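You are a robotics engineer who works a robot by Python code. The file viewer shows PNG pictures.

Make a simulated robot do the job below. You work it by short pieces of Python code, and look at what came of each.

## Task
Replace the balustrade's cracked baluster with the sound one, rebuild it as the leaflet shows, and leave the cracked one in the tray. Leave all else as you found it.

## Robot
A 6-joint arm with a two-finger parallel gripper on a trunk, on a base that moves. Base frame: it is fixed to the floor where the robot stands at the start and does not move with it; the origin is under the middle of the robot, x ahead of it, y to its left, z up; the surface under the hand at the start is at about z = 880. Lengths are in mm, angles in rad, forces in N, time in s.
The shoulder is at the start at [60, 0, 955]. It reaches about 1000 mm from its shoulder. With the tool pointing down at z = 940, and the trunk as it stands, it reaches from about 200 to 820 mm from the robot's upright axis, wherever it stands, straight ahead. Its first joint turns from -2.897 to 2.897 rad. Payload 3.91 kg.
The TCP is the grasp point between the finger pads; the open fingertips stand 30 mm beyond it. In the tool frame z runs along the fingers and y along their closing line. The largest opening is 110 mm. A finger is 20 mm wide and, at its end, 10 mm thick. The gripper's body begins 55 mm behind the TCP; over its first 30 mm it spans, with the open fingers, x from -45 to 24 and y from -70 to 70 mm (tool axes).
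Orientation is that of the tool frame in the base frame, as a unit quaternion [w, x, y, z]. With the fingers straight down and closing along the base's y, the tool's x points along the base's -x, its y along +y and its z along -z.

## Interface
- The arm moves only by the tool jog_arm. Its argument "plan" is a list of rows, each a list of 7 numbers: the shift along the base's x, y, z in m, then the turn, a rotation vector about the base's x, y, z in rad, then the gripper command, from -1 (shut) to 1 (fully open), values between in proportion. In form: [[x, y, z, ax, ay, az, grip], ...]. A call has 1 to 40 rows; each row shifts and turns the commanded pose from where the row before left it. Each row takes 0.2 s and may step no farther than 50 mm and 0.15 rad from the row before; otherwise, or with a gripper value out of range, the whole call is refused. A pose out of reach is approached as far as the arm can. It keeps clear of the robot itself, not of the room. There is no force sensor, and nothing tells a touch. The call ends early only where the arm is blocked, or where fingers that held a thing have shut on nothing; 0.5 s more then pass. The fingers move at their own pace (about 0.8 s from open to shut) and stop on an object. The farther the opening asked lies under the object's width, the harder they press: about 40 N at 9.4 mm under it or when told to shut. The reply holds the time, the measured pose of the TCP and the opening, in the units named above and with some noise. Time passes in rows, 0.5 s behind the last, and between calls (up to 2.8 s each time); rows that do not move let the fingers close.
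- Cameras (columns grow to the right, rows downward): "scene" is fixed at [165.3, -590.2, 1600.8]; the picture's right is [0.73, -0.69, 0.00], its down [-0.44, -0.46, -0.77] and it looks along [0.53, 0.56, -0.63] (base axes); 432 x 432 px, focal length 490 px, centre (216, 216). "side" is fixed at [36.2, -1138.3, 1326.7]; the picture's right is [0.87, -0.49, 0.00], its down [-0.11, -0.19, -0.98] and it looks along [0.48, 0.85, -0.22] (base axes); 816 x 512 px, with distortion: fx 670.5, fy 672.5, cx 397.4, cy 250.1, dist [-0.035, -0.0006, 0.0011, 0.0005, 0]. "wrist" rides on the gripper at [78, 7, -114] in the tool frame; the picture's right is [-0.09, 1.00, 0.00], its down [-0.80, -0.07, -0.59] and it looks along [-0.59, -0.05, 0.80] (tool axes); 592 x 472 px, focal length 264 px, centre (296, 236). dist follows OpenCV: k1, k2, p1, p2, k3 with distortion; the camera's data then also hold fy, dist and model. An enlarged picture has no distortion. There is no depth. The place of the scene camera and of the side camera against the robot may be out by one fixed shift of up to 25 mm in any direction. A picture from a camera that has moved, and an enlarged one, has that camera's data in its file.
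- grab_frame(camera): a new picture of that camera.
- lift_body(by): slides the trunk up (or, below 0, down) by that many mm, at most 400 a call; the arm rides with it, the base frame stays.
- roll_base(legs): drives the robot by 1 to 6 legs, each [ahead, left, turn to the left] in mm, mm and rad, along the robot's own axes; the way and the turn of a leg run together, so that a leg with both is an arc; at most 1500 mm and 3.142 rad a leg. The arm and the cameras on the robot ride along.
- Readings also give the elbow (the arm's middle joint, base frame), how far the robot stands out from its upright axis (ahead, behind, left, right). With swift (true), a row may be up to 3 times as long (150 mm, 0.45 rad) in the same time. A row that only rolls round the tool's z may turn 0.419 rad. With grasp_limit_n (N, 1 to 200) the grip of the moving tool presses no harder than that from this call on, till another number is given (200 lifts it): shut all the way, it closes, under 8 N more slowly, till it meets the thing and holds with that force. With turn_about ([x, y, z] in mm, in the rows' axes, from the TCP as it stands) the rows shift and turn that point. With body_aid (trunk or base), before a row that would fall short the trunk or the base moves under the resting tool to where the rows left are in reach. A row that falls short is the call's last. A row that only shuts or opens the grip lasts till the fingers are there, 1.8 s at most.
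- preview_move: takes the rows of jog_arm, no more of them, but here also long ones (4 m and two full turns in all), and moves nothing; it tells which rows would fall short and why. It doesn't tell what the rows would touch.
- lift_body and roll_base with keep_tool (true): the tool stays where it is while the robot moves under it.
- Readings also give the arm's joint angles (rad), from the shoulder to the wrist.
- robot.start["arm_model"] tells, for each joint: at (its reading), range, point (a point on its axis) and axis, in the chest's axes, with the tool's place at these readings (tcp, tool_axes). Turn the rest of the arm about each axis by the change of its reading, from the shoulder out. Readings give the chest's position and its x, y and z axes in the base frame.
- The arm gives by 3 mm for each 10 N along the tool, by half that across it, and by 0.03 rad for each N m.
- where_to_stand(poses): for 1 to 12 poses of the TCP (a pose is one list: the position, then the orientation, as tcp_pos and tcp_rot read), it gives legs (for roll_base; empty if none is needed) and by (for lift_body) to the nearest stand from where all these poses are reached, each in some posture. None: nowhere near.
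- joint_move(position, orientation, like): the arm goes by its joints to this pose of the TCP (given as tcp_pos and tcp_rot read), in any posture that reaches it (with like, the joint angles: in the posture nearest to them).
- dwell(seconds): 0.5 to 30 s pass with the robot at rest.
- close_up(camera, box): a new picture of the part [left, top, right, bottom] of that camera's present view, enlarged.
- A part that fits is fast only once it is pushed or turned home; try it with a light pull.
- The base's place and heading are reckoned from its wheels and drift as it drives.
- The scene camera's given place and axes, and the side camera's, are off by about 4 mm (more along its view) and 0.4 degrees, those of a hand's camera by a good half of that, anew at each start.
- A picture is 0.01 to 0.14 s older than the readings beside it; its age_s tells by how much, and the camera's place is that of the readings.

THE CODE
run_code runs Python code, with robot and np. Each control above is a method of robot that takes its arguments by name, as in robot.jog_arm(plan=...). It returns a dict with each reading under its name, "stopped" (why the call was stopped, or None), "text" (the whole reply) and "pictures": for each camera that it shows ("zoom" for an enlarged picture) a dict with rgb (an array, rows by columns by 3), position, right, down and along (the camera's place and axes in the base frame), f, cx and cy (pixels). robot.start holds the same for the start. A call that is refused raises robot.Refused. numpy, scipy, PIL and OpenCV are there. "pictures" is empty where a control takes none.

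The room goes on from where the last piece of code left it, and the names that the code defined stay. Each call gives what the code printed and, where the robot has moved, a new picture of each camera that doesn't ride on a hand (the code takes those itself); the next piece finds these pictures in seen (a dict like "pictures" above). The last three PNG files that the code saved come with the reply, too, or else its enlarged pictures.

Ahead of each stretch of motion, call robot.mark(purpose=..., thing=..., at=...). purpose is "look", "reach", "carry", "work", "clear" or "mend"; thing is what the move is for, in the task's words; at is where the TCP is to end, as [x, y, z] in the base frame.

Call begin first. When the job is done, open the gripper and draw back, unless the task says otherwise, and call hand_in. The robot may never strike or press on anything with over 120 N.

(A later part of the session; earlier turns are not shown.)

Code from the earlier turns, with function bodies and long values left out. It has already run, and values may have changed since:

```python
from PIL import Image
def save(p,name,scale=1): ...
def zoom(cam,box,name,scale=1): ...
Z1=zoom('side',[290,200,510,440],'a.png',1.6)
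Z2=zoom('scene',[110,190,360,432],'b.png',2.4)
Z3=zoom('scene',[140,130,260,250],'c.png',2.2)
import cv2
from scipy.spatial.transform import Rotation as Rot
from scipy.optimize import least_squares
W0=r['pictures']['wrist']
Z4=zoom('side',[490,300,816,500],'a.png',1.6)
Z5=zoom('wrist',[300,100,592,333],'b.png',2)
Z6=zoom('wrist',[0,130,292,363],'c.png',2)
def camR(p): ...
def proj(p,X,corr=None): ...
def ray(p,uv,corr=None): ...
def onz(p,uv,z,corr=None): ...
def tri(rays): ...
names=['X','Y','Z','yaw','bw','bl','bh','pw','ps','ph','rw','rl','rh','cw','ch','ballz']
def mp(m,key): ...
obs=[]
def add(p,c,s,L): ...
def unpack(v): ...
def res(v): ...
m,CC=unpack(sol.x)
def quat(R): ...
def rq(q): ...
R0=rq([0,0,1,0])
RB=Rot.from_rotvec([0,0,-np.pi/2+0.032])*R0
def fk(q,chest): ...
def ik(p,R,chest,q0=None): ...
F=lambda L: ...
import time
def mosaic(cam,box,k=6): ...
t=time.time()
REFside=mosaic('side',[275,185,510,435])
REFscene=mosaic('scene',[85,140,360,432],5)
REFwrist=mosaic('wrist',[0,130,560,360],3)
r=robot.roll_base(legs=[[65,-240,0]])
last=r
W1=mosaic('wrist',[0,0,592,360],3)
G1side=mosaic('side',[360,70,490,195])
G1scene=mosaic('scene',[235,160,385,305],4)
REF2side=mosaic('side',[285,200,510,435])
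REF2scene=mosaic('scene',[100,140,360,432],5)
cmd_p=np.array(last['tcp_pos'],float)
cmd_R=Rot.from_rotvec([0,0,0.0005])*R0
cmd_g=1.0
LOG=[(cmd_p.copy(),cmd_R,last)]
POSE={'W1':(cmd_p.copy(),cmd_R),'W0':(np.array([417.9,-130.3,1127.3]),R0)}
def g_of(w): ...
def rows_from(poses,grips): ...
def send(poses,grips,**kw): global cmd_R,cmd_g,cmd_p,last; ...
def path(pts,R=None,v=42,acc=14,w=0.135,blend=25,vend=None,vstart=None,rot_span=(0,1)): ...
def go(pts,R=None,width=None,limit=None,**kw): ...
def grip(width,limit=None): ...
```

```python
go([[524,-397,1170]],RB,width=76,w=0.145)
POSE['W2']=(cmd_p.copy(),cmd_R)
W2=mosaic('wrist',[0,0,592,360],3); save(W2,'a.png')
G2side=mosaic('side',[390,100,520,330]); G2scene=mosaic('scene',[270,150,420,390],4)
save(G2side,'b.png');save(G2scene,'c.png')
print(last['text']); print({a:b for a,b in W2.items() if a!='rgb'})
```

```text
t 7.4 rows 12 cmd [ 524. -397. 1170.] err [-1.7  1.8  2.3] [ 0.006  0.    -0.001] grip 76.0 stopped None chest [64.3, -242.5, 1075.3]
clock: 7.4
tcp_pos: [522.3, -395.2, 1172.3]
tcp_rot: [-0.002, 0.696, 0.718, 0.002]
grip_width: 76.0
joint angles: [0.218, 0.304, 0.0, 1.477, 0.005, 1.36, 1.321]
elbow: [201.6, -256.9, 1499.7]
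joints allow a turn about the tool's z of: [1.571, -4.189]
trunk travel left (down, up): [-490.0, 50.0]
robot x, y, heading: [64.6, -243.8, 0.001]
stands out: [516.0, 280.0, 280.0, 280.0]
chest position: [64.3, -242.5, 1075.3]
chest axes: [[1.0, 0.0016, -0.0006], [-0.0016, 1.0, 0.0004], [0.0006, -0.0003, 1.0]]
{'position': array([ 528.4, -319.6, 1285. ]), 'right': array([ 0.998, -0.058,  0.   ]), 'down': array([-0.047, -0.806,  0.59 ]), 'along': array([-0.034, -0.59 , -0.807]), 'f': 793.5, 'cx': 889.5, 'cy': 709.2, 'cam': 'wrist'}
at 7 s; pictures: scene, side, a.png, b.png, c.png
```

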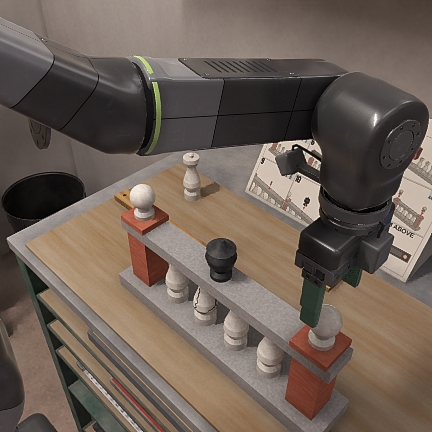

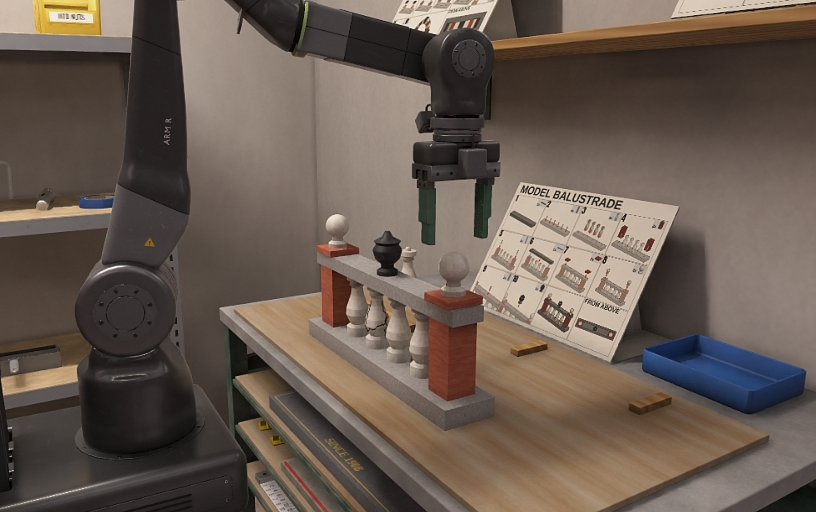

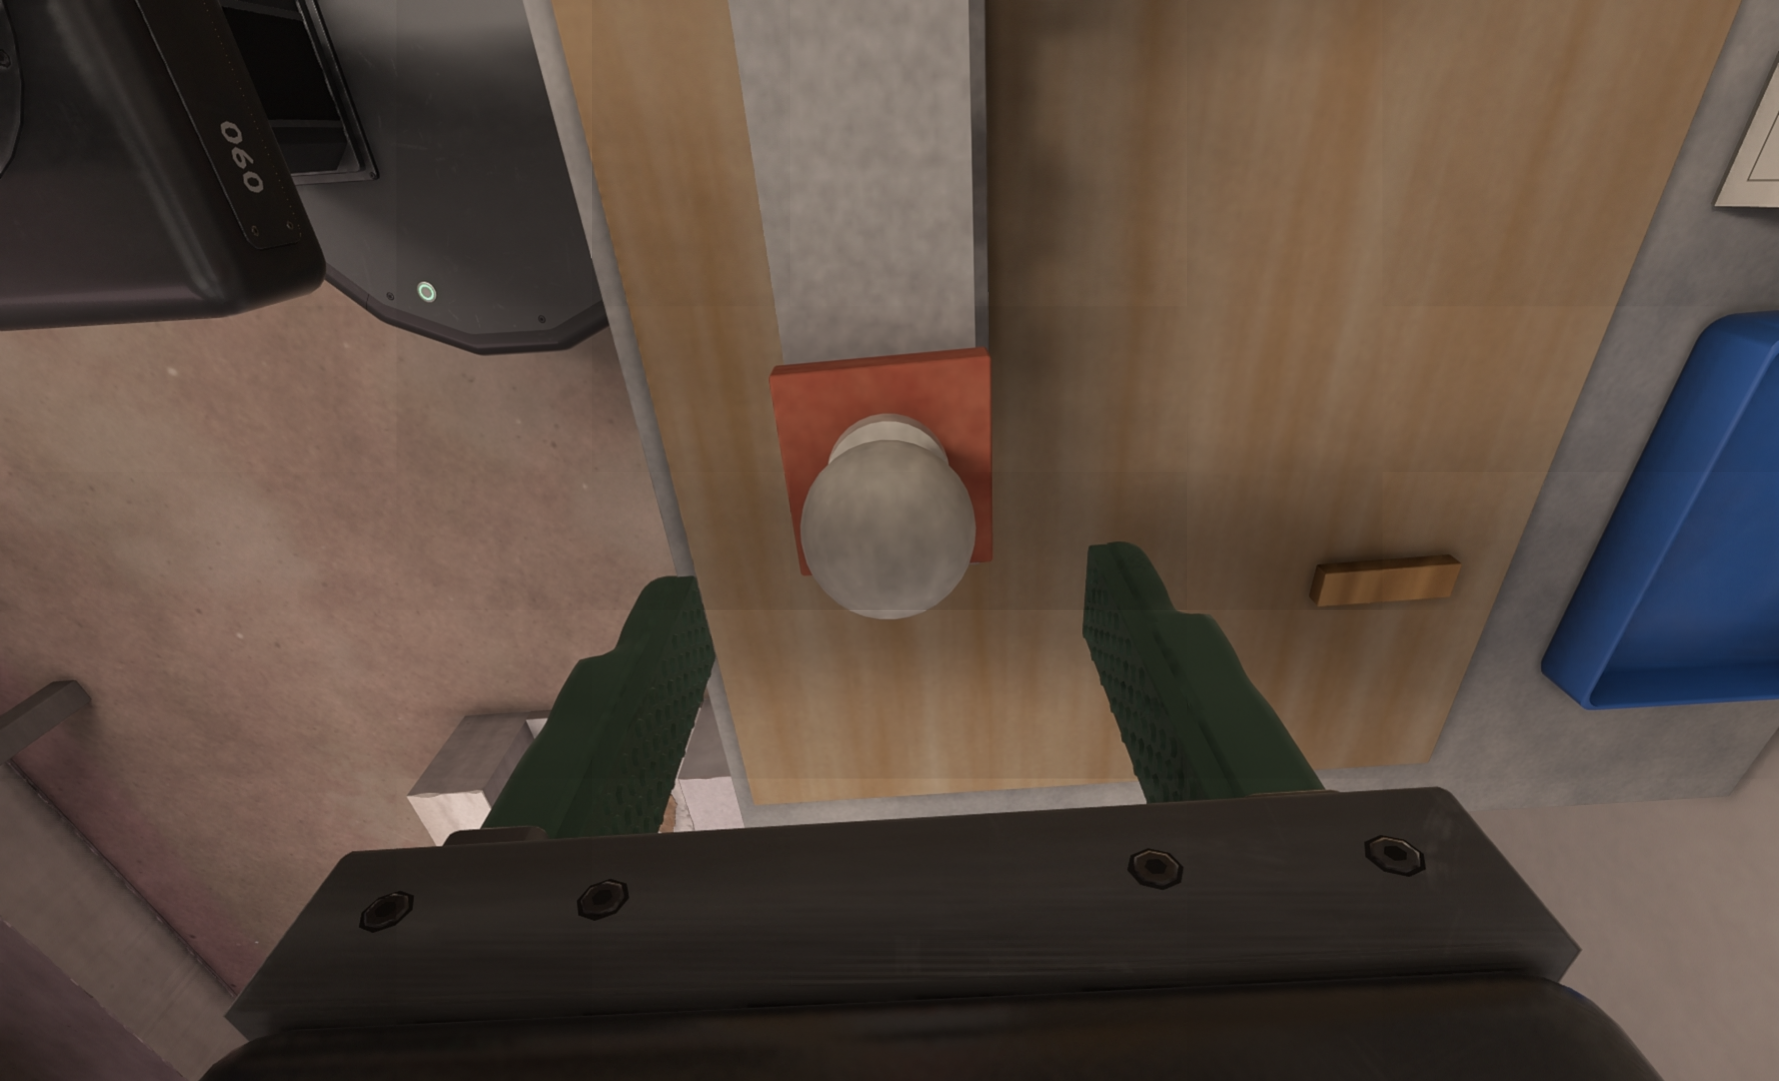

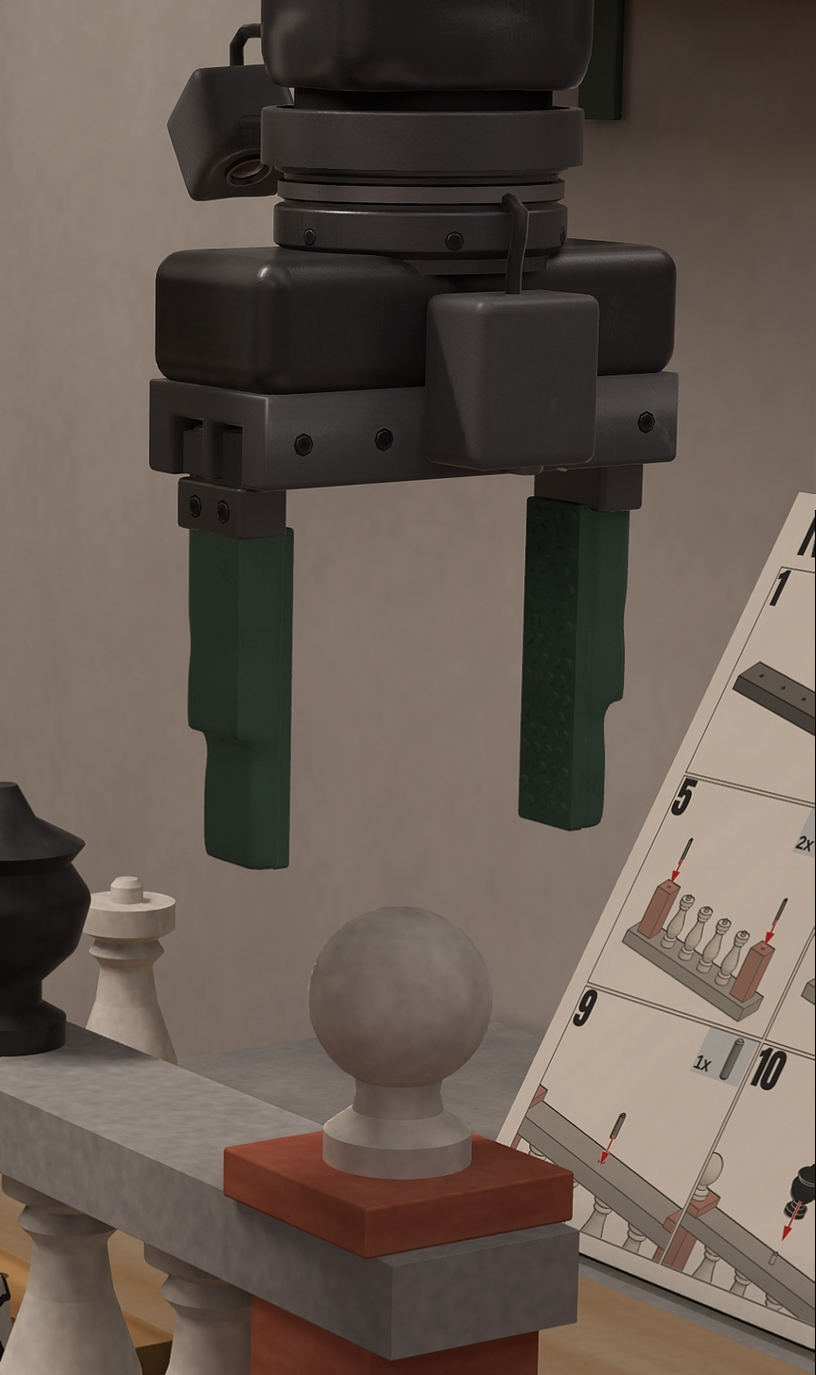

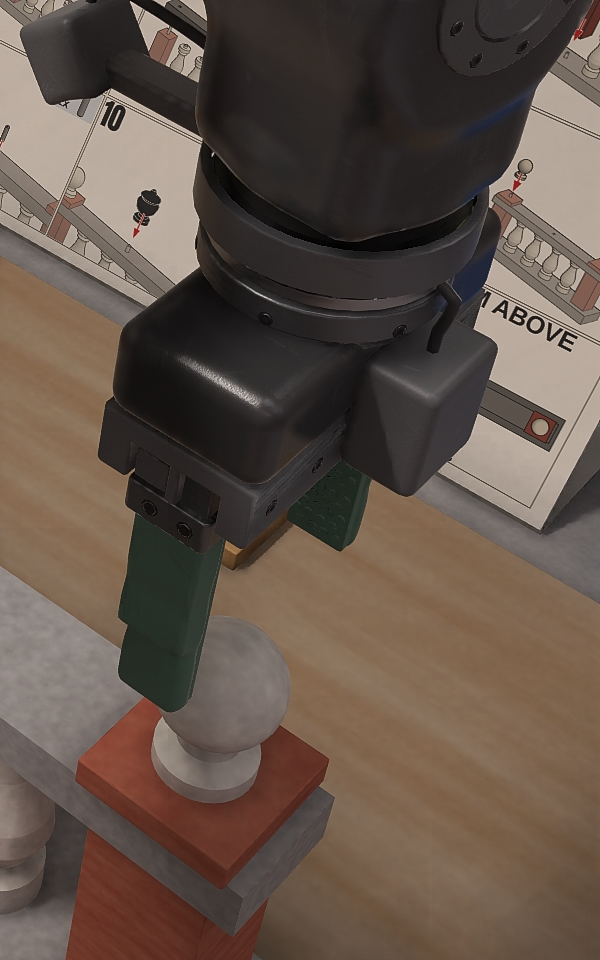

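```python
r=robot.grab_frame(camera='wrist'); print({k:v for k,v in r.items() if k!='pictures'}); print({a:(b.tolist() if hasattr(b,'tolist') else b) for a,b in r['pictures']['wrist'].items() if a!='rgb'})
print({a:(b.tolist() if hasattr(b,'tolist') else b) for a,b in W2.items() if a!='rgb'})
print(robot.preview_move(plan=[[0,0,0,0,0,0,cmd_g]])['text'])
G2sideb=mosaic('side',[390,100,520,330])
def shift(a,b,box):
    x0,y0,x1,y1=box
    A=cv2.cvtColor(a['rgb'],cv2.COLOR_RGB2GRAY).astype(np.float32)[y0:y1,x0:x1];B=cv2.cvtColor(b['rgb'],cv2.COLOR_RGB2GRAY).astype(np.float32)[y0:y1,x0:x1]
    return cv2.phaseCorrelate(A,B,cv2.createHanningWindow(A.shape[::-1],cv2.CV_32F))
print(shift(G2side,G2sideb,(140,350,420,560)),shift(G2side,G2sideb,(220,1100,600,1370)))
for l in LOG: print(fk(l[2]['joint angles'],np.array(l[2]['chest position']))[0],l[2]['tcp_pos'])
save(G1side,'a.png',1.5);save(G1scene,'b.png',2);save(REF2scene,'c.png')
```

```text
{'stopped': None, 'text': 'taken', 'taken': ''}
{'position': [528.4, -319.6, 1285.0], 'right': [0.9984, -0.0576, 0.0004], 'down': [-0.0468, -0.8057, 0.5904], 'along': [-0.0337, -0.5895, -0.8071], 'f': 264.0, 'cx': 296.0, 'cy': 236.0, 'age_s': 0.02}
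{'position': [528.3999999999999, -319.59999999999997, 1285.0], 'right': [0.9984000000000001, -0.05759999999999999, 0.00040000000000000013], 'down': [-0.0468, -0.8057, 0.5903999999999999], 'along': [-0.0337, -0.5895, -0.8071], 'f': 793.5, 'cx': 889.5, 'cy': 709.2, 'cam': 'wrist'}
every row is in reach
((-0.01681956975565413, 0.012832235139228487), 0.9348897205458747) ((0.0005196525049200318, 0.0003431368212147845), 0.8906506008204119)
[ 481.746 -371.868 1248.132] [482.3, -372.3, 1247.0]
[ 522.797 -396.179 1171.602] [522.3, -395.2, 1172.3]
at 7 s; pictures: scene, side, a.png, b.png, c.png
```

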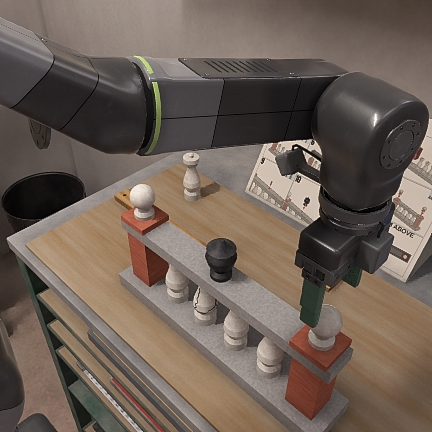

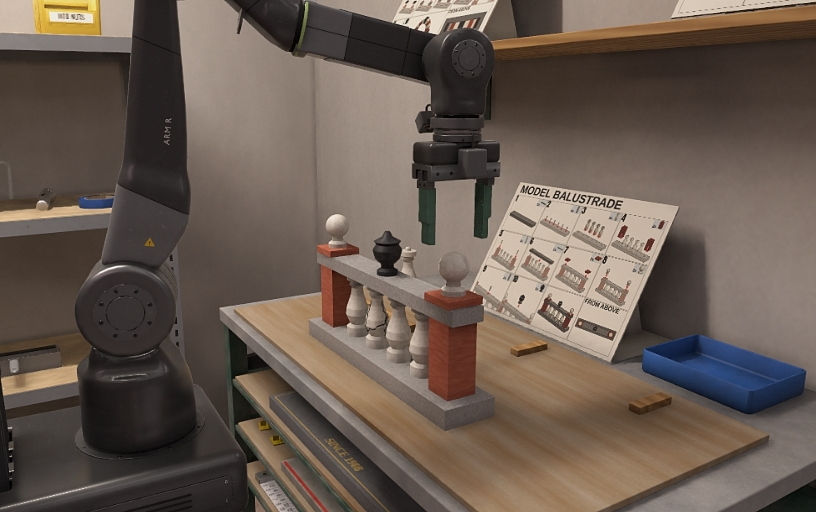

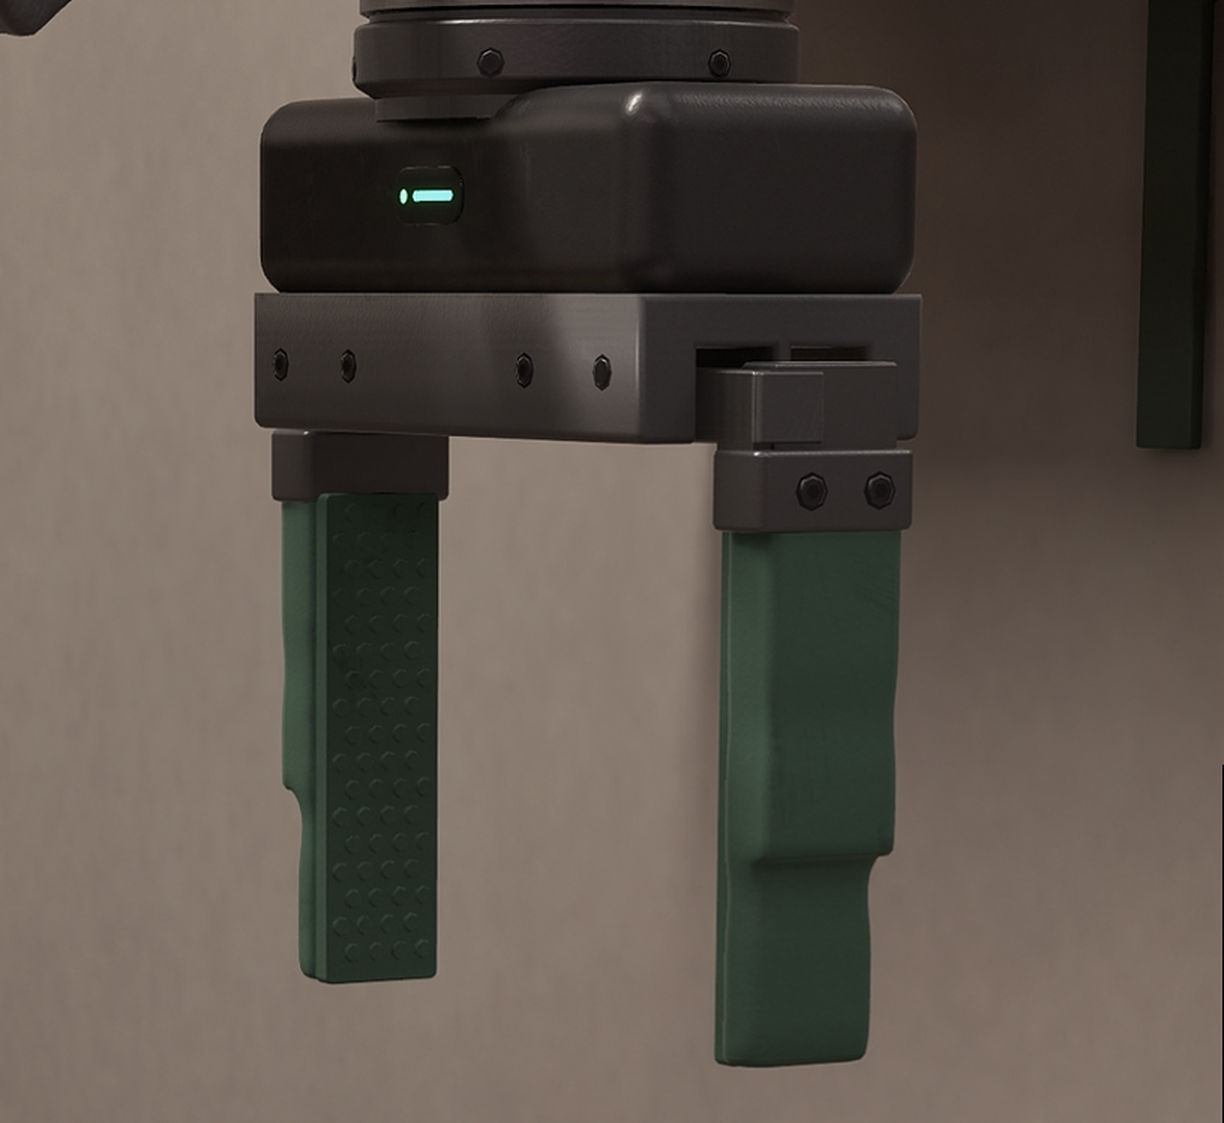

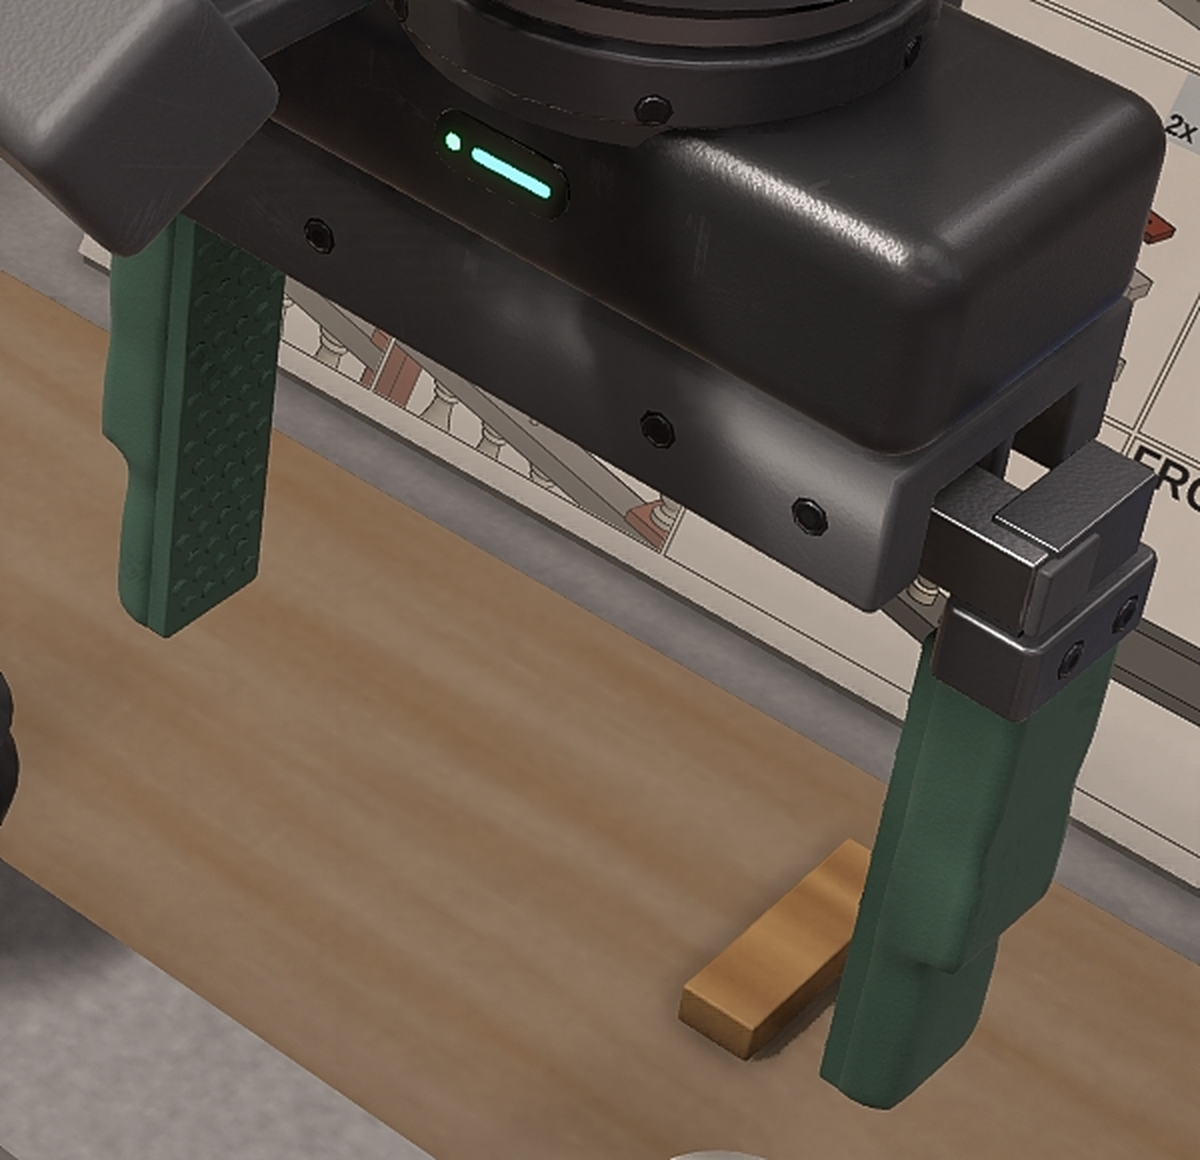

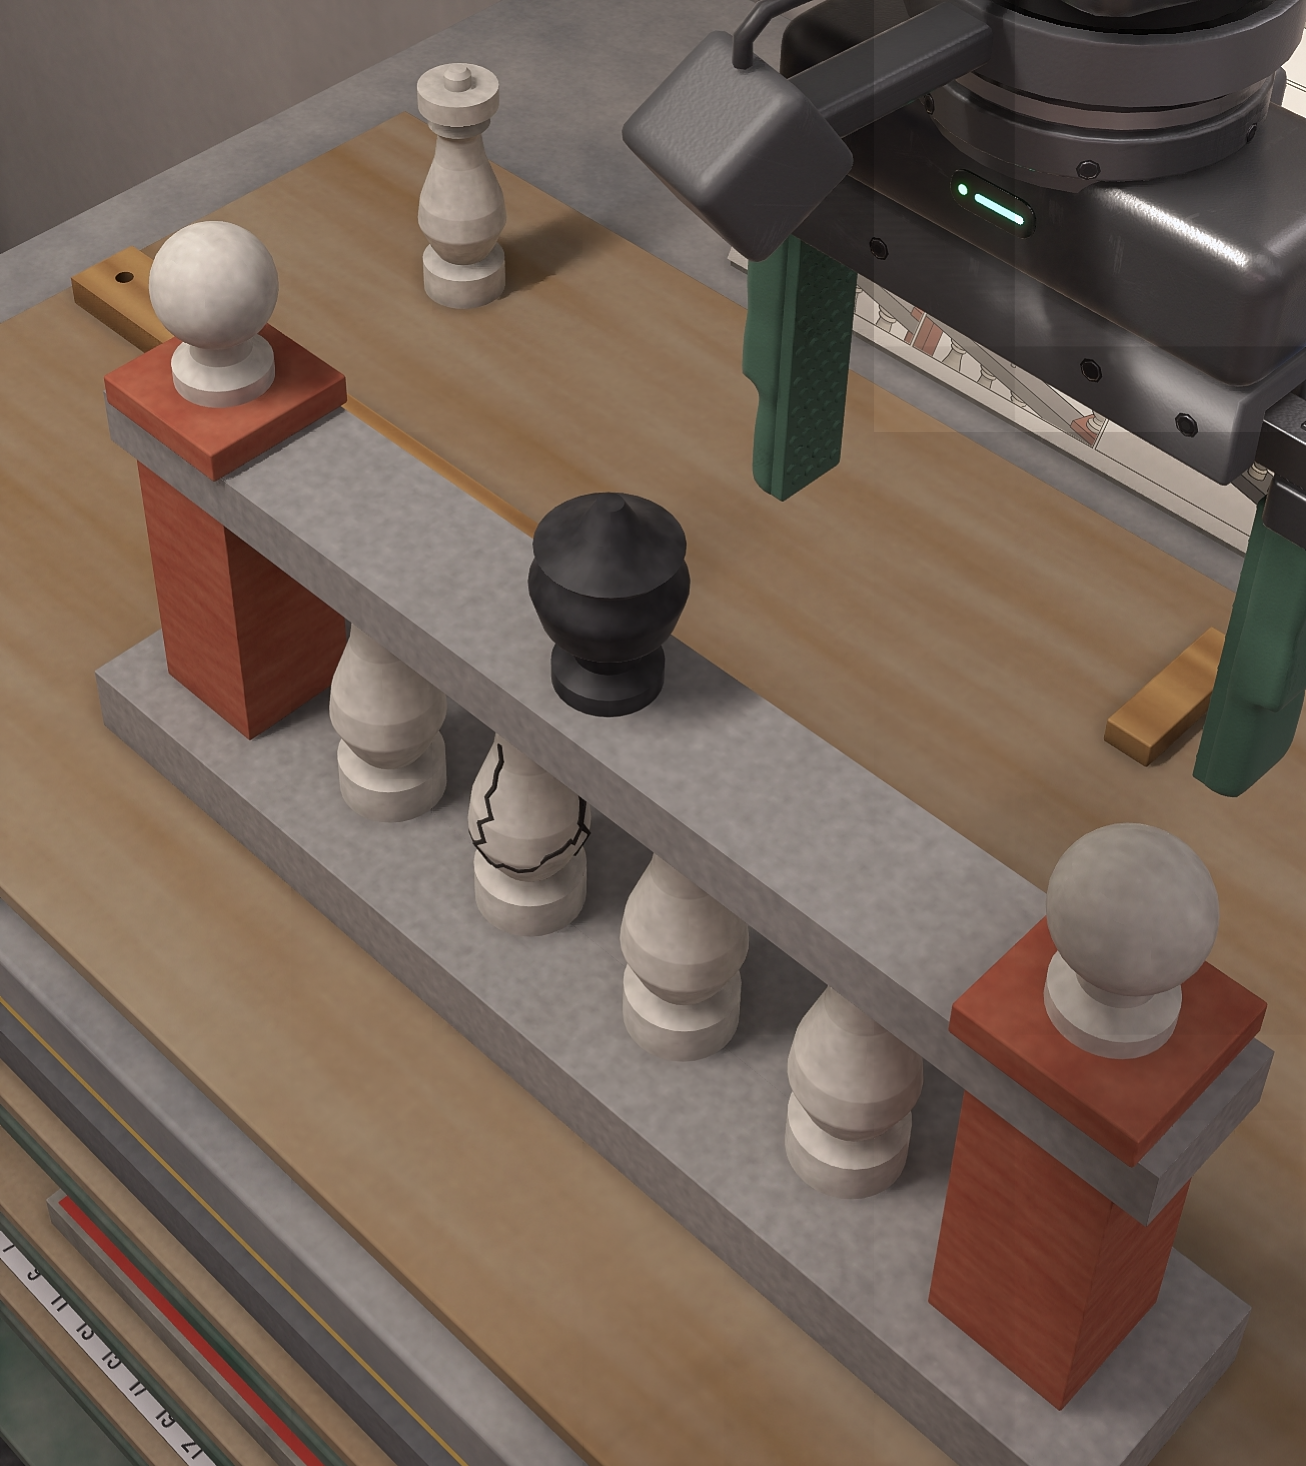

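```python
from scipy.ndimage import map_coordinates, gaussian_filter1d
PAR={};PRI={}
def par(k,v,sd,mean=None):
    PAR[k]=np.array(v,float); PRI[k]=(np.array(v if mean is None else mean,float),np.broadcast_to(np.array(sd,float),PAR[k].shape).copy())
def rv2m(v): return cv2.Rodrigues(np.asarray(v,float))[0]
par('side',CC[0],[15]*3+[.007]*3,np.zeros(6));par('scene',CC[1],[15]*3+[.007]*3,np.zeros(6))
HE_R=camR(W0)@R0.as_matrix()   # rows: camera axes in tool frame
par('he',[77.5,6.5,-114.3,0,0,0],[2.5]*3+[.005]*3)
STOP={}
def stop(name,r,sd=None):
    STOP[name]=dict(p=np.array(r['tcp_pos'],float),R=rq(r['tcp_rot']).as_matrix(),w=r['grip_width'],cmd=(cmd_p.copy(),cmd_R))
    par('g_'+name,np.zeros(6),[.5]*3+[.0015]*3 if sd is None else sd)
def gpose(name):
    s=STOP[name];d=PAR['g_'+name]; return s['p']+d[:3],rv2m(d[3:])@s['R']
def cam(im):
    if im['cam']=='wrist':
        p,R=gpose(im['stop']);h=PAR['he']; return p+R@h[:3],HE_R@rv2m(h[3:]).T@R.T
    if 'R' not in im: im['R']=camR(im)
    c=PAR[im['cam']]; return im['position']+c[:3],im['R']@rv2m(c[3:]).T
def pj(im,X):
    C,R=cam(im);q=(np.atleast_2d(X)-C)@R.T
    return im['f']*q[:,:2]/q[:,2:]+[im['cx'],im['cy']]
def ry(im,uv):
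    C,R=cam(im);d=np.array([(uv[0]-im['cx'])/im['f'],(uv[1]-im['cy'])/im['f'],1])@R; return C,d/np.linalg.norm(d)
def oz(im,uv,z):
    C,d=ry(im,uv); return C+d*(z-C[2])/d[2]
stop('0',robot.start,[4,4,.6,.0015,.0015,.008]);stop('1',LOG[0][2]);stop('2',LOG[1][2])
for s,L in [('0',[REFside,REFscene,REFwrist]),('1',[G1side,G1scene,W1,REF2side,REF2scene]),('2',[G2side,G2scene,W2])]:
    for im in L: im['stop']=s
par('gf',[19,30,50,-65,6,16,-50,10,0,30],[10]*7+[.5,.3,.4])
def gfeat(key,w):
    a,y1,y2,z,b,c,d,fx,fy,fz=PAR['gf']
    if key[0]=='s': return np.array([key[1]*a,np.sign(key[2])*(y1 if abs(key[2])==1 else y2),z])
    if key[0]=='c': return np.array([key[1]*b,key[2]*(w/2+c),d])
    if key[0]=='t': return np.array([key[1]*fx,key[2]*(w/2+fy),fz])
def gblock(im,s,L):
    uv=np.array([l[1] for l in L])/s; sg=np.array([2. if l[0][0]=='t' else .8 for l in L])[:,None]
    def f():
        p,R=gpose(im['stop']); X=np.array([p+R@gfeat(l[0],STOP[im['stop']]['w']) for l in L]); return ((pj(im,X)-uv)/sg).ravel()
    return f
GB=[gblock(REFside,1,[(('s',1,-1),(150,22)),(('s',1,-2),(180,30)),(('c',1,-1),(285,99)),(('c',-1,-1),(325,96)),(('t',1,1),(102,320)),(('t',-1,1),(166,314))]),
gblock(REFscene,1,[(('s',1,2),(21,286)),(('s',1,1),(64,320)),(('s',1,-1),(174,410)),(('s',1,-2),(223,449)),(('c',1,-1),(348,513)),(('c',-1,-1),(384,494)),(('t',1,1),(93,502)),(('t',-1,1),(147,474))]),
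gblock(REFwrist,1,[(('s',1,-2),(386,521)),(('s',1,-1),(602,509)),(('s',1,1),(1155,478)),(('s',1,2),(1395,465)),(('t',1,-1),(611,193)),(('t',-1,-1),(637,271)),(('t',1,1),(1177,150)),(('t',-1,1),(1166,234))]),
gblock(G1side,1.5,[(('s',1,2),(280,365)),(('s',1,1),(348,366)),(('s',1,-1),(524,370)),(('s',1,-2),(602,371)),(('c',1,-1),(812,491)),(('c',-1,-1),(879,490)),(('t',1,1),(329,982)),(('t',-1,1),(437,977))]),
gblock(G1scene,2,[(('s',1,1),(318,236)),(('s',1,-1),(657,429)),(('s',1,-2),(810,516)),(('c',1,-1),(1072,660)),(('c',-1,-1),(1126,613)),(('t',1,1),(165,638)),(('t',-1,1),(257,579)),(('t',1,-1),(820,1075))]),
gblock(G2side,1,[(('s',-1,-2),(303,444)),(('s',-1,-1),(383,439)),(('s',-1,2),(646,422)),(('c',1,-1),(195,506)),(('c',-1,-1),(223,511)),(('t',1,1),(519,819)),(('t',-1,1),(571,830)),(('t',-1,-1),(289,866))]),
gblock(G2scene,1,[(('s',-1,-2),(272,507)),(('s',-1,-1),(318,465)),(('c',1,-1),(150,508)),(('c',-1,-1),(184,530)),(('t',-1,1),(341,550))]),
gblock(W2,1,[(('t',1,-1),(695,576)),(('t',-1,-1),(716,657)),(('t',1,1),(1088,546)),(('t',-1,1),(1083,631))])]
par('m',m,[50]*3+[.1]+[20]*12)
for z_,c_ in [(Z1,'side'),(Z2,'scene'),(Z3,'scene'),(Z4,'side'),(Z5,'wrist'),(Z6,'wrist')]: z_['cam']=c_;z_['stop']='0'
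def mblock(L):
    return lambda: np.concatenate([(pj(im,mp(PAR['m'],key))[0]-uv)*s/2 for im,_,key,uv,s in L])
add(W1,2,1,[(('base',-1,-1,1),(754,327)),(('base',-1,1,1),(1694,210)),(('base',-1,1,0),(1655,206)),(('post',-1,-1,-1,0),(802,362)),(('post',-1,-1,1,0),(892,352)),(('post',1,-1,-1,0),(1529,273)),(('post',1,-1,1,0),(1632,261)),(('cap',-1,-1,-1,1),(750,441)),(('cap',-1,-1,1,1),(904,426)),(('cap',-1,1,1,1),(918,568)),(('ball',-1),(832,550)),(('cap',1,1,-1,1),(1709,483))])
add(W2,2,1,[(('cap',-1,-1,1,1),(770,376)),(('cap',-1,1,1,1),(991,357)),(('cap',-1,1,-1,1),(992,561)),(('cap',-1,-1,-1,1),(802,574)),(('ball',-1),(888,531))])
def solve(keys,blocks,show=True,loss='soft_l1',nfev=30):
    sz=np.cumsum([0]+[len(PAR[k]) for k in keys]); mu=np.concatenate([PRI[k][0] for k in keys]); sd=np.concatenate([PRI[k][1] for k in keys])
    v0=np.concatenate([PAR[k] for k in keys])
    def put(v):
        for i,k in enumerate(keys): PAR[k]=v[sz[i]:sz[i+1]].copy()
    def f(u):
        v=v0+u*sd; put(v); r=np.concatenate([b() for b in blocks])
        r=np.sign(r)*np.sqrt(2.25*np.log1p(r*r/2.25)) if loss=='cauchy' else np.sign(r)*np.sqrt(8*(np.sqrt(1+r*r/4)-1))
        return np.r_[r,(v-mu)/sd]
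    def jac(u):
        f0=f(u); J=np.empty((len(f0),len(u)))
        for i in range(len(u)):
            e=u.copy();e[i]+=1e-4;J[:,i]=(f(e)-f0)/1e-4
        return J
    s=least_squares(f,np.zeros(len(v0)),jac=jac,max_nfev=nfev,ftol=1e-4); put(v0+s.x*sd)
    e=np.sqrt(np.diag(np.linalg.inv(s.jac.T@s.jac)))*sd
    if show:
        print('cost',round(s.cost,1),len(s.fun))
        for i,k in enumerate(keys): print(k,PAR[k],'+-',e[sz[i]:sz[i+1]])
solve(['side','scene','he','g_0','g_1','g_2','gf','m'],GB+[mblock(obs)],nfev=60)
for b in GB: print(np.round(b(),1))
```

```text
cost 54.4 306
side [-8.555 13.593 -3.752  0.001 -0.001  0.   ] +- [2.231 2.842 1.433 0.001 0.001 0.002]
scene [ -5.148  10.975 -12.605  -0.006   0.002  -0.001] +- [1.508 0.985 1.692 0.001 0.001 0.002]
he [  77.547    6.144 -111.411    0.003    0.002   -0.003] +- [0.342 0.108 0.652 0.001 0.001 0.001]
g_0 [ 0.423 -3.588  1.241 -0.001  0.    -0.001] +- [0.628 0.99  0.402 0.001 0.001 0.002]
g_1 [-0.187  0.711  0.48  -0.001 -0.     0.   ] +- [0.373 0.367 0.377 0.001 0.001 0.001]
g_2 [ 0.204 -0.673 -1.316 -0.     0.     0.   ] +- [0.375 0.369 0.326 0.001 0.001 0.001]
gf [ 22.941  24.937  45.454 -63.384   5.414  15.745 -47.988   9.458   0.318  29.903] +- [0.14  0.107 0.182 0.53  0.069 0.26  0.503 0.12  0.187 0.394]
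m [ 515.538 -217.573  896.008    0.032   41.507  222.297   28.77    23.236  178.062  109.233   25.508  212.329   21.581   28.271   11.159   38.469] +- [0.5   0.743 1.225 0.002 0.307 0.852 0.504 0.185 0.667 0.588 0.293 0.833 0.485 0.154 0.382 0.587]
[ 0.1 -0.2 -0.5  1.   0.1  0.5  0.2  0.4  0.2 -0.1  0.1 -0.3]
[-0.4 -1.4 -0.6 -0.3  0.4 -0.1 -0.1  0.5  1.   0.7 -0.8 -0.9  0.4  0.8  0.3  0.1]
[-0.2 -0.1  0.2 -0.1  0.3  0.3 -0.3 -0.1 -0.1 -0.5 -0.1  0.4  0.4 -0.7 -0.1  0.1]
[ 0.2 -0.6 -0.1 -0.1  0.   0.  -0.1  0.7  0.2  0.   0.6 -0.3 -0.   0.3 -0.5 -0.3]
[ 0.6  0.2  0.1  0.2 -0.6  0.  -0.4 -0.4 -0.3  0.6  0.2  0.3 -0.2 -0.4  0.1 -0.1]
[ 0.   0.3  0.8 -0.1 -0.1 -0.5 -0.2 -0.5 -0.5  0.2 -0.5 -1.6 -1.   0.2 -0.4  0.4]
[-0.5  0.2 -0.4 -0.1  0.2 -0.3  1.  -0.1 -0.8  1. ]
[ 0.1  0.  -0.1 -0.1 -0.1  0.  -0.5 -0.1]
at 7 s; pictures: none, as the robot has not moved
```

```python
from PIL import ImageDraw
M=dict(zip(names,PAR['m']))
par('d_base',[M['bw'],M['bl'],M['bh']],3);par('d_post',[M['pw'],M['pw'],M['ph']],3);par('d_rail',[M['rw'],M['rl'],M['rh']],3);par('d_cap',[M['cw'],M['cw'],M['ch']],3)
par('d_bat',[35,10,12],3)
par('d_ball',[16.7,0,16.7,6.5,9.5,13,9.5,19.5,20.4,38.5],[1.5,.01]+[1.5]*8)
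par('d_urn',[16.3,0,16.3,8,10,13,10,19,19,26,22.8,38,18,47,21.3,52,8,60,3.5,69],[1.5,.01]+[1.5]*18)
par('d_bal',[19.6,0,19.6,15,11,21,15,28,20.5,38,19.8,49,14,68,10.7,88,14.3,93,11,99,18.5,100,18.5,109.2,6,109.2,6,115,3.8,117.5],[1.5,.01]+[1.5]*28)
OBJ={}
def obj(name,kind,dk,p,yaw=0,tilt=1e-4,sd=4):
    OBJ[name]=dict(kind=kind,d=dk); par(name,np.r_[p,0,0,yaw],[sd]*3+[tilt,tilt,.05 if kind=='box' else 1e-5])
def loc(x,y,z): return np.array([M['X'],M['Y'],M['Z']])+rv2m([0,0,M['yaw']])@np.array([x,y,z])
zb=M['bh'];zp=zb+M['ph'];zr=zp+M['rh'];zc=zr+M['ch']
obj('base','box','d_base',loc(0,0,0),M['yaw']);obj('rail','box','d_rail',loc(0,0,zp),M['yaw'])
for s,k in [(-1,'R'),(1,'L')]:
    obj('post'+k,'box','d_post',loc(0,s*M['ps'],zb),M['yaw']);obj('cap'+k,'box','d_cap',loc(0,s*M['ps'],zr),M['yaw']);obj('ball'+k,'ball','d_ball',loc(0,s*M['ps'],zc))
obj('urn','lathe','d_urn',loc(0,0,zr))
def opose(n):
    v=PAR[n];return v[:3],rv2m([v[3],v[4],0])@rv2m([0,0,v[5]])
def inside(n,X,eps=.4):
    p,R=opose(n);L=(X-p)@R;d=PAR[OBJ[n]['d']];k=OBJ[n]['kind']
    if k=='box': return (abs(L[:,0])<d[0]-eps)&(abs(L[:,1])<d[1]-eps)&(L[:,2]>eps)&(L[:,2]<d[2]-eps)
    pr=(d[:-2] if k=='ball' else d).reshape(-1,2); rr=np.hypot(L[:,0],L[:,1]); zz=np.maximum.accumulate(pr[:,1])
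    o=(rr<np.minimum(np.interp(L[:,2]-eps,zz,pr[:,0],-9,-9),np.interp(L[:,2]+eps,zz,pr[:,0],-9,-9))-eps)
    if k=='ball': o|=np.hypot(rr,L[:,2]-d[-1])<d[-2]-eps
    return o
def in_grip(st,X):
    p,R=gpose(st);L=(X-p)@R;w=STOP[st]['w']/2;x,y,z=L[:,0],abs(L[:,1]),L[:,2]
    o=(abs(x)<11.5)&(y>w-1)&(y<w+11.5)&(z<31)&(z>-56)
    o|=(abs(x)<12.5)&(y>w-1)&(y<w+17)&(z<4)&(z>-56)
    o|=(abs(x)<24.5)&(y<54)&(z<-54)&(z>-100)
    o|=(x<0)&(x>-46)&(y<18)&(z<-58)&(z>-98)
    o|=(np.hypot(x,y)<38)&(z<-100)&(z>-135)
    o|=(np.hypot(x,y)<52)&(z<-135)&(z>-260)
    return o
def samples(n,C,step=3.):
    p,R=opose(n);c=(C-p)@R;d=PAR[OBJ[n]['d']];k=OBJ[n]['kind'];B=[];T=[];D=len(d)
    if k=='box':
        lo=np.array([-1,-1,0.]);hi=np.ones(3)
        for a in range(3):
            b1,b2=[i for i in range(3) if i!=a]
            for s1 in (0,1):
                for s2 in (0,1):
                    ff=[(c[b]>d[b]) if s else (c[b]<lo[b]*d[b]) for b,s in ((b1,s1),(b2,s2))]
                    if not any(ff): continue
                    Ln=(hi[a]-lo[a])*d[a];N=int(np.clip(Ln/step,3,40))
                    for t in np.linspace(2/Ln,1-2/Ln,N):
                        v=np.zeros(3);v[a]=lo[a]+t*(hi[a]-lo[a]);v[b1]=hi[b1] if s1 else lo[b1];v[b2]=hi[b2] if s2 else lo[b2]
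                        B.append(np.diag(v));T.append(np.eye(3)[a])
    else:
        pr=(d[:-2] if k=='ball' else d).reshape(-1,2);az=np.arctan2(c[1],c[0]);rho=np.hypot(c[0],c[1])
        for i,(r,z) in enumerate(pr):
            if i in OBJ[n].get('skip',SKIP.get(OBJ[n]['d'],())): continue
            for th in np.linspace(0,2*np.pi,int(max(16,2*np.pi*r/step)),endpoint=False):
                b=np.zeros((3,D));b[0,2*i]=np.cos(th);b[1,2*i]=np.sin(th);b[2,2*i+1]=1;B.append(b);T.append([-np.sin(th),np.cos(th),0])
        for i in range(len(pr)-1):
            dr,dz=pr[i+1]-pr[i]
            if dz<1.5: continue
            cs=(pr[i,0]+dr/dz*(c[2]-pr[i,1]))/rho
            if abs(cs)>=.98: continue
            N=int(max(2,np.hypot(dr,dz)/1.5))
            for th in (az+np.arccos(cs),az-np.arccos(cs)):
                for t in (np.arange(N)+.5)/N:
                    b=np.zeros((3,D))
                    for j,w in ((i,1-t),(i+1,t)): b[0,2*j]=w*np.cos(th);b[1,2*j]=w*np.sin(th);b[2,2*j+1]=w
                    B.append(b);T.append(np.array([dr*np.cos(th),dr*np.sin(th),dz])/np.hypot(dr,dz))
        if k=='ball':
            v=c-[0,0,d[-1]];L=np.linalg.norm(v);v=v/L;e1=np.cross(v,[0,0,1.]);e1/=np.linalg.norm(e1);e2=np.cross(v,e1);s=d[-2]/L
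            for th in np.linspace(0,2*np.pi,80,endpoint=False):
                b=np.zeros((3,D));b[:,-2]=s*v+np.sqrt(1-s*s)*(np.cos(th)*e1+np.sin(th)*e2);b[2,-1]=1;B.append(b);T.append(-np.sin(th)*e1+np.cos(th)*e2)
    return np.array(B),np.array(T,float)
SKIP={'d_ball':(2,3),'d_urn':(2,3,4,5,6,8),'d_bal':(2,3,6,7,9)}
def visible(im,n,scene):
    C,_=cam(im);B,T=samples(n,C);p,R=opose(n);X=p+(B@PAR[OBJ[n]['d']])@R.T;uv=pj(im,X);h,w=im['rgb'].shape[:2]
    ok=(uv[:,0]>8)&(uv[:,0]<w-8)&(uv[:,1]>8)&(uv[:,1]<h-8)&((X-C)@cam(im)[1][2]>10)
    B,T,X,uv=B[ok],T[ok],X[ok],uv[ok]
    if not len(X): return B,uv,uv
    dv=C-X;Ln=np.linalg.norm(dv,axis=1);dv/=Ln[:,None];ts=np.r_[np.arange(1,30,1.),np.arange(30,420,3.)]
    Q=(X[:,None]+dv[:,None]*np.minimum(ts[None],Ln[:,None])[...,None]).reshape(-1,3)
    hid=in_grip(im['stop'],Q) if im.get('stop') else np.zeros(len(Q),bool)
    for o in set(scene)|{n}: hid|=inside(o,Q)
    ok=~hid.reshape(len(X),-1).any(1)
    t2=pj(im,X+.2*T@R.T)-uv;t2/=np.linalg.norm(t2,axis=1)[:,None]+1e-12
    return B[ok],uv[ok],np.c_[-t2[:,1],t2[:,0]][ok]
def eblock(im,n,scene,k=5,sig=1.,thr=2.):
    B,uv,nr=visible(im,n,scene)
    if len(uv)<3: return None
    ss=np.arange(-k-3,k+3.01,.5);tg=np.c_[nr[:,1],-nr[:,0]];prof=0
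    for o in (-2,-1,0,1,2):
        Q=(uv+o*tg)[:,None]+nr[:,None]*ss[None,:,None]-.5
        prof=prof+cv2.remap(im.setdefault('f32',im['rgb'].astype(np.float32)) if 'f32' not in im else im['f32'],Q[...,0].astype(np.float32),Q[...,1].astype(np.float32),cv2.INTER_LINEAR,borderMode=cv2.BORDER_REPLICATE)/5
    g=np.linalg.norm(gaussian_filter1d(prof,1.8,axis=1,order=1),axis=2)*2
    pk=(g>=np.roll(g,1,1))&(g>=np.roll(g,-1,1))&(abs(ss)<=k)
    sc=np.sqrt(g)*np.exp(-.5*(ss/(.7*k))**2)*pk;j=np.clip(sc.argmax(1),1,len(ss)-2);i=np.arange(len(j))
    a,b,c=g[i,j-1],g[i,j],g[i,j+1];off=ss[j]+.25*(a-c)/np.minimum(a-2*b+c,-1e-6);ok=(b>thr)&(sc.max(1)>0)
    if ok.sum()<3: return None
    B,nr,me,wg=B[ok],nr[ok],(uv+nr*off[:,None])[ok],(np.minimum(1,b/6)/sig)[ok]
    def f():
        p,R=opose(n);return ((pj(im,p+(B@PAR[OBJ[n]['d']])@R.T)-me)*nr).sum(1)*wg
    f.n=n;f.im=im;return f
def eblocks(ims,ns,scene,k=5,**kw): return [b for b in (eblock(im,n,scene,k,**kw) for im in ims for n in ns) if b]
def overlay(im,ns,scene,name=None,s=1,crop=None):
    I=Image.fromarray(im['rgb']);U=[visible(im,n,scene)[1] for n in ns];U=np.concatenate(U);o=np.zeros(2)
    if crop is not None and len(U):
        o=np.maximum(0,U.min(0)-crop).astype(int);e=np.minimum(I.size,U.max(0)+crop).astype(int);I=I.crop((*o,*e))
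    I=I.resize((int(I.width*s),int(I.height*s)),Image.LANCZOS);dr=ImageDraw.Draw(I)
    for u,v in (U-o)*s-.5: dr.ellipse([u-1,v-1,u+1,v+1],fill=(0,255,255))
    if name: I.save(name)
    return I
def hcat(L,name):
    L=[Image.fromarray(i['rgb']) if isinstance(i,dict) else i for i in L]
    I=Image.new('RGB',(sum(i.width for i in L),max(i.height for i in L)));x=0
    for i in L: I.paste(i,(x,0));x+=i.width
    I.save(name)
for i,uv in enumerate([(468,783),(607,894),(757,1015),(922,1150)]):
    X=oz(REFscene,uv,M['Z']+zb);print(X,(X-loc(0,0,0))@rv2m([0,0,M['yaw']]));obj('b%d'%(i+1),'lathe','d_bal',X)
X,e=tri([ry(REFside,(800,371)),ry(REFscene,(532,71)),ry(W1,(1771,771))]);print(X,e)
obj('spare','lathe','d_bal',[X[0],X[1],M['Z']])
a=oz(REFscene,(1222,766),M['Z']);print(a);obj('bat1','box','d_bat',a+[34.5,11,0],.032)
a=oz(W2,(1311,599),M['Z']);print(a);obj('bat2','box','d_bat',a+[34.5,11,0],.032)
SC=list(OBJ)
overlay(REF2side,SC,SC,'a.png');overlay(REF2scene,SC,SC,'b.png');overlay(W1,SC,SC,'c.png')
```

```text
[ 511.295 -114.469  924.778] [ -0.913 103.187  28.77 ]
[ 513.706 -184.331  924.778] [-0.758 33.284 28.77 ]
[ 515.75  -253.561  924.778] [ -0.95  -35.977  28.77 ]
[ 517.298 -323.285  924.778] [  -1.654 -105.714   28.77 ]
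[ 745.055  114.085 1011.947] [0.42282027177782433, 0.6727666157079413, 0.9956353779542825]
[ 735.262 -280.276  896.008]
[ 744.419 -537.465  896.008]
at 7 s; pictures: a.png, b.png, c.png
```

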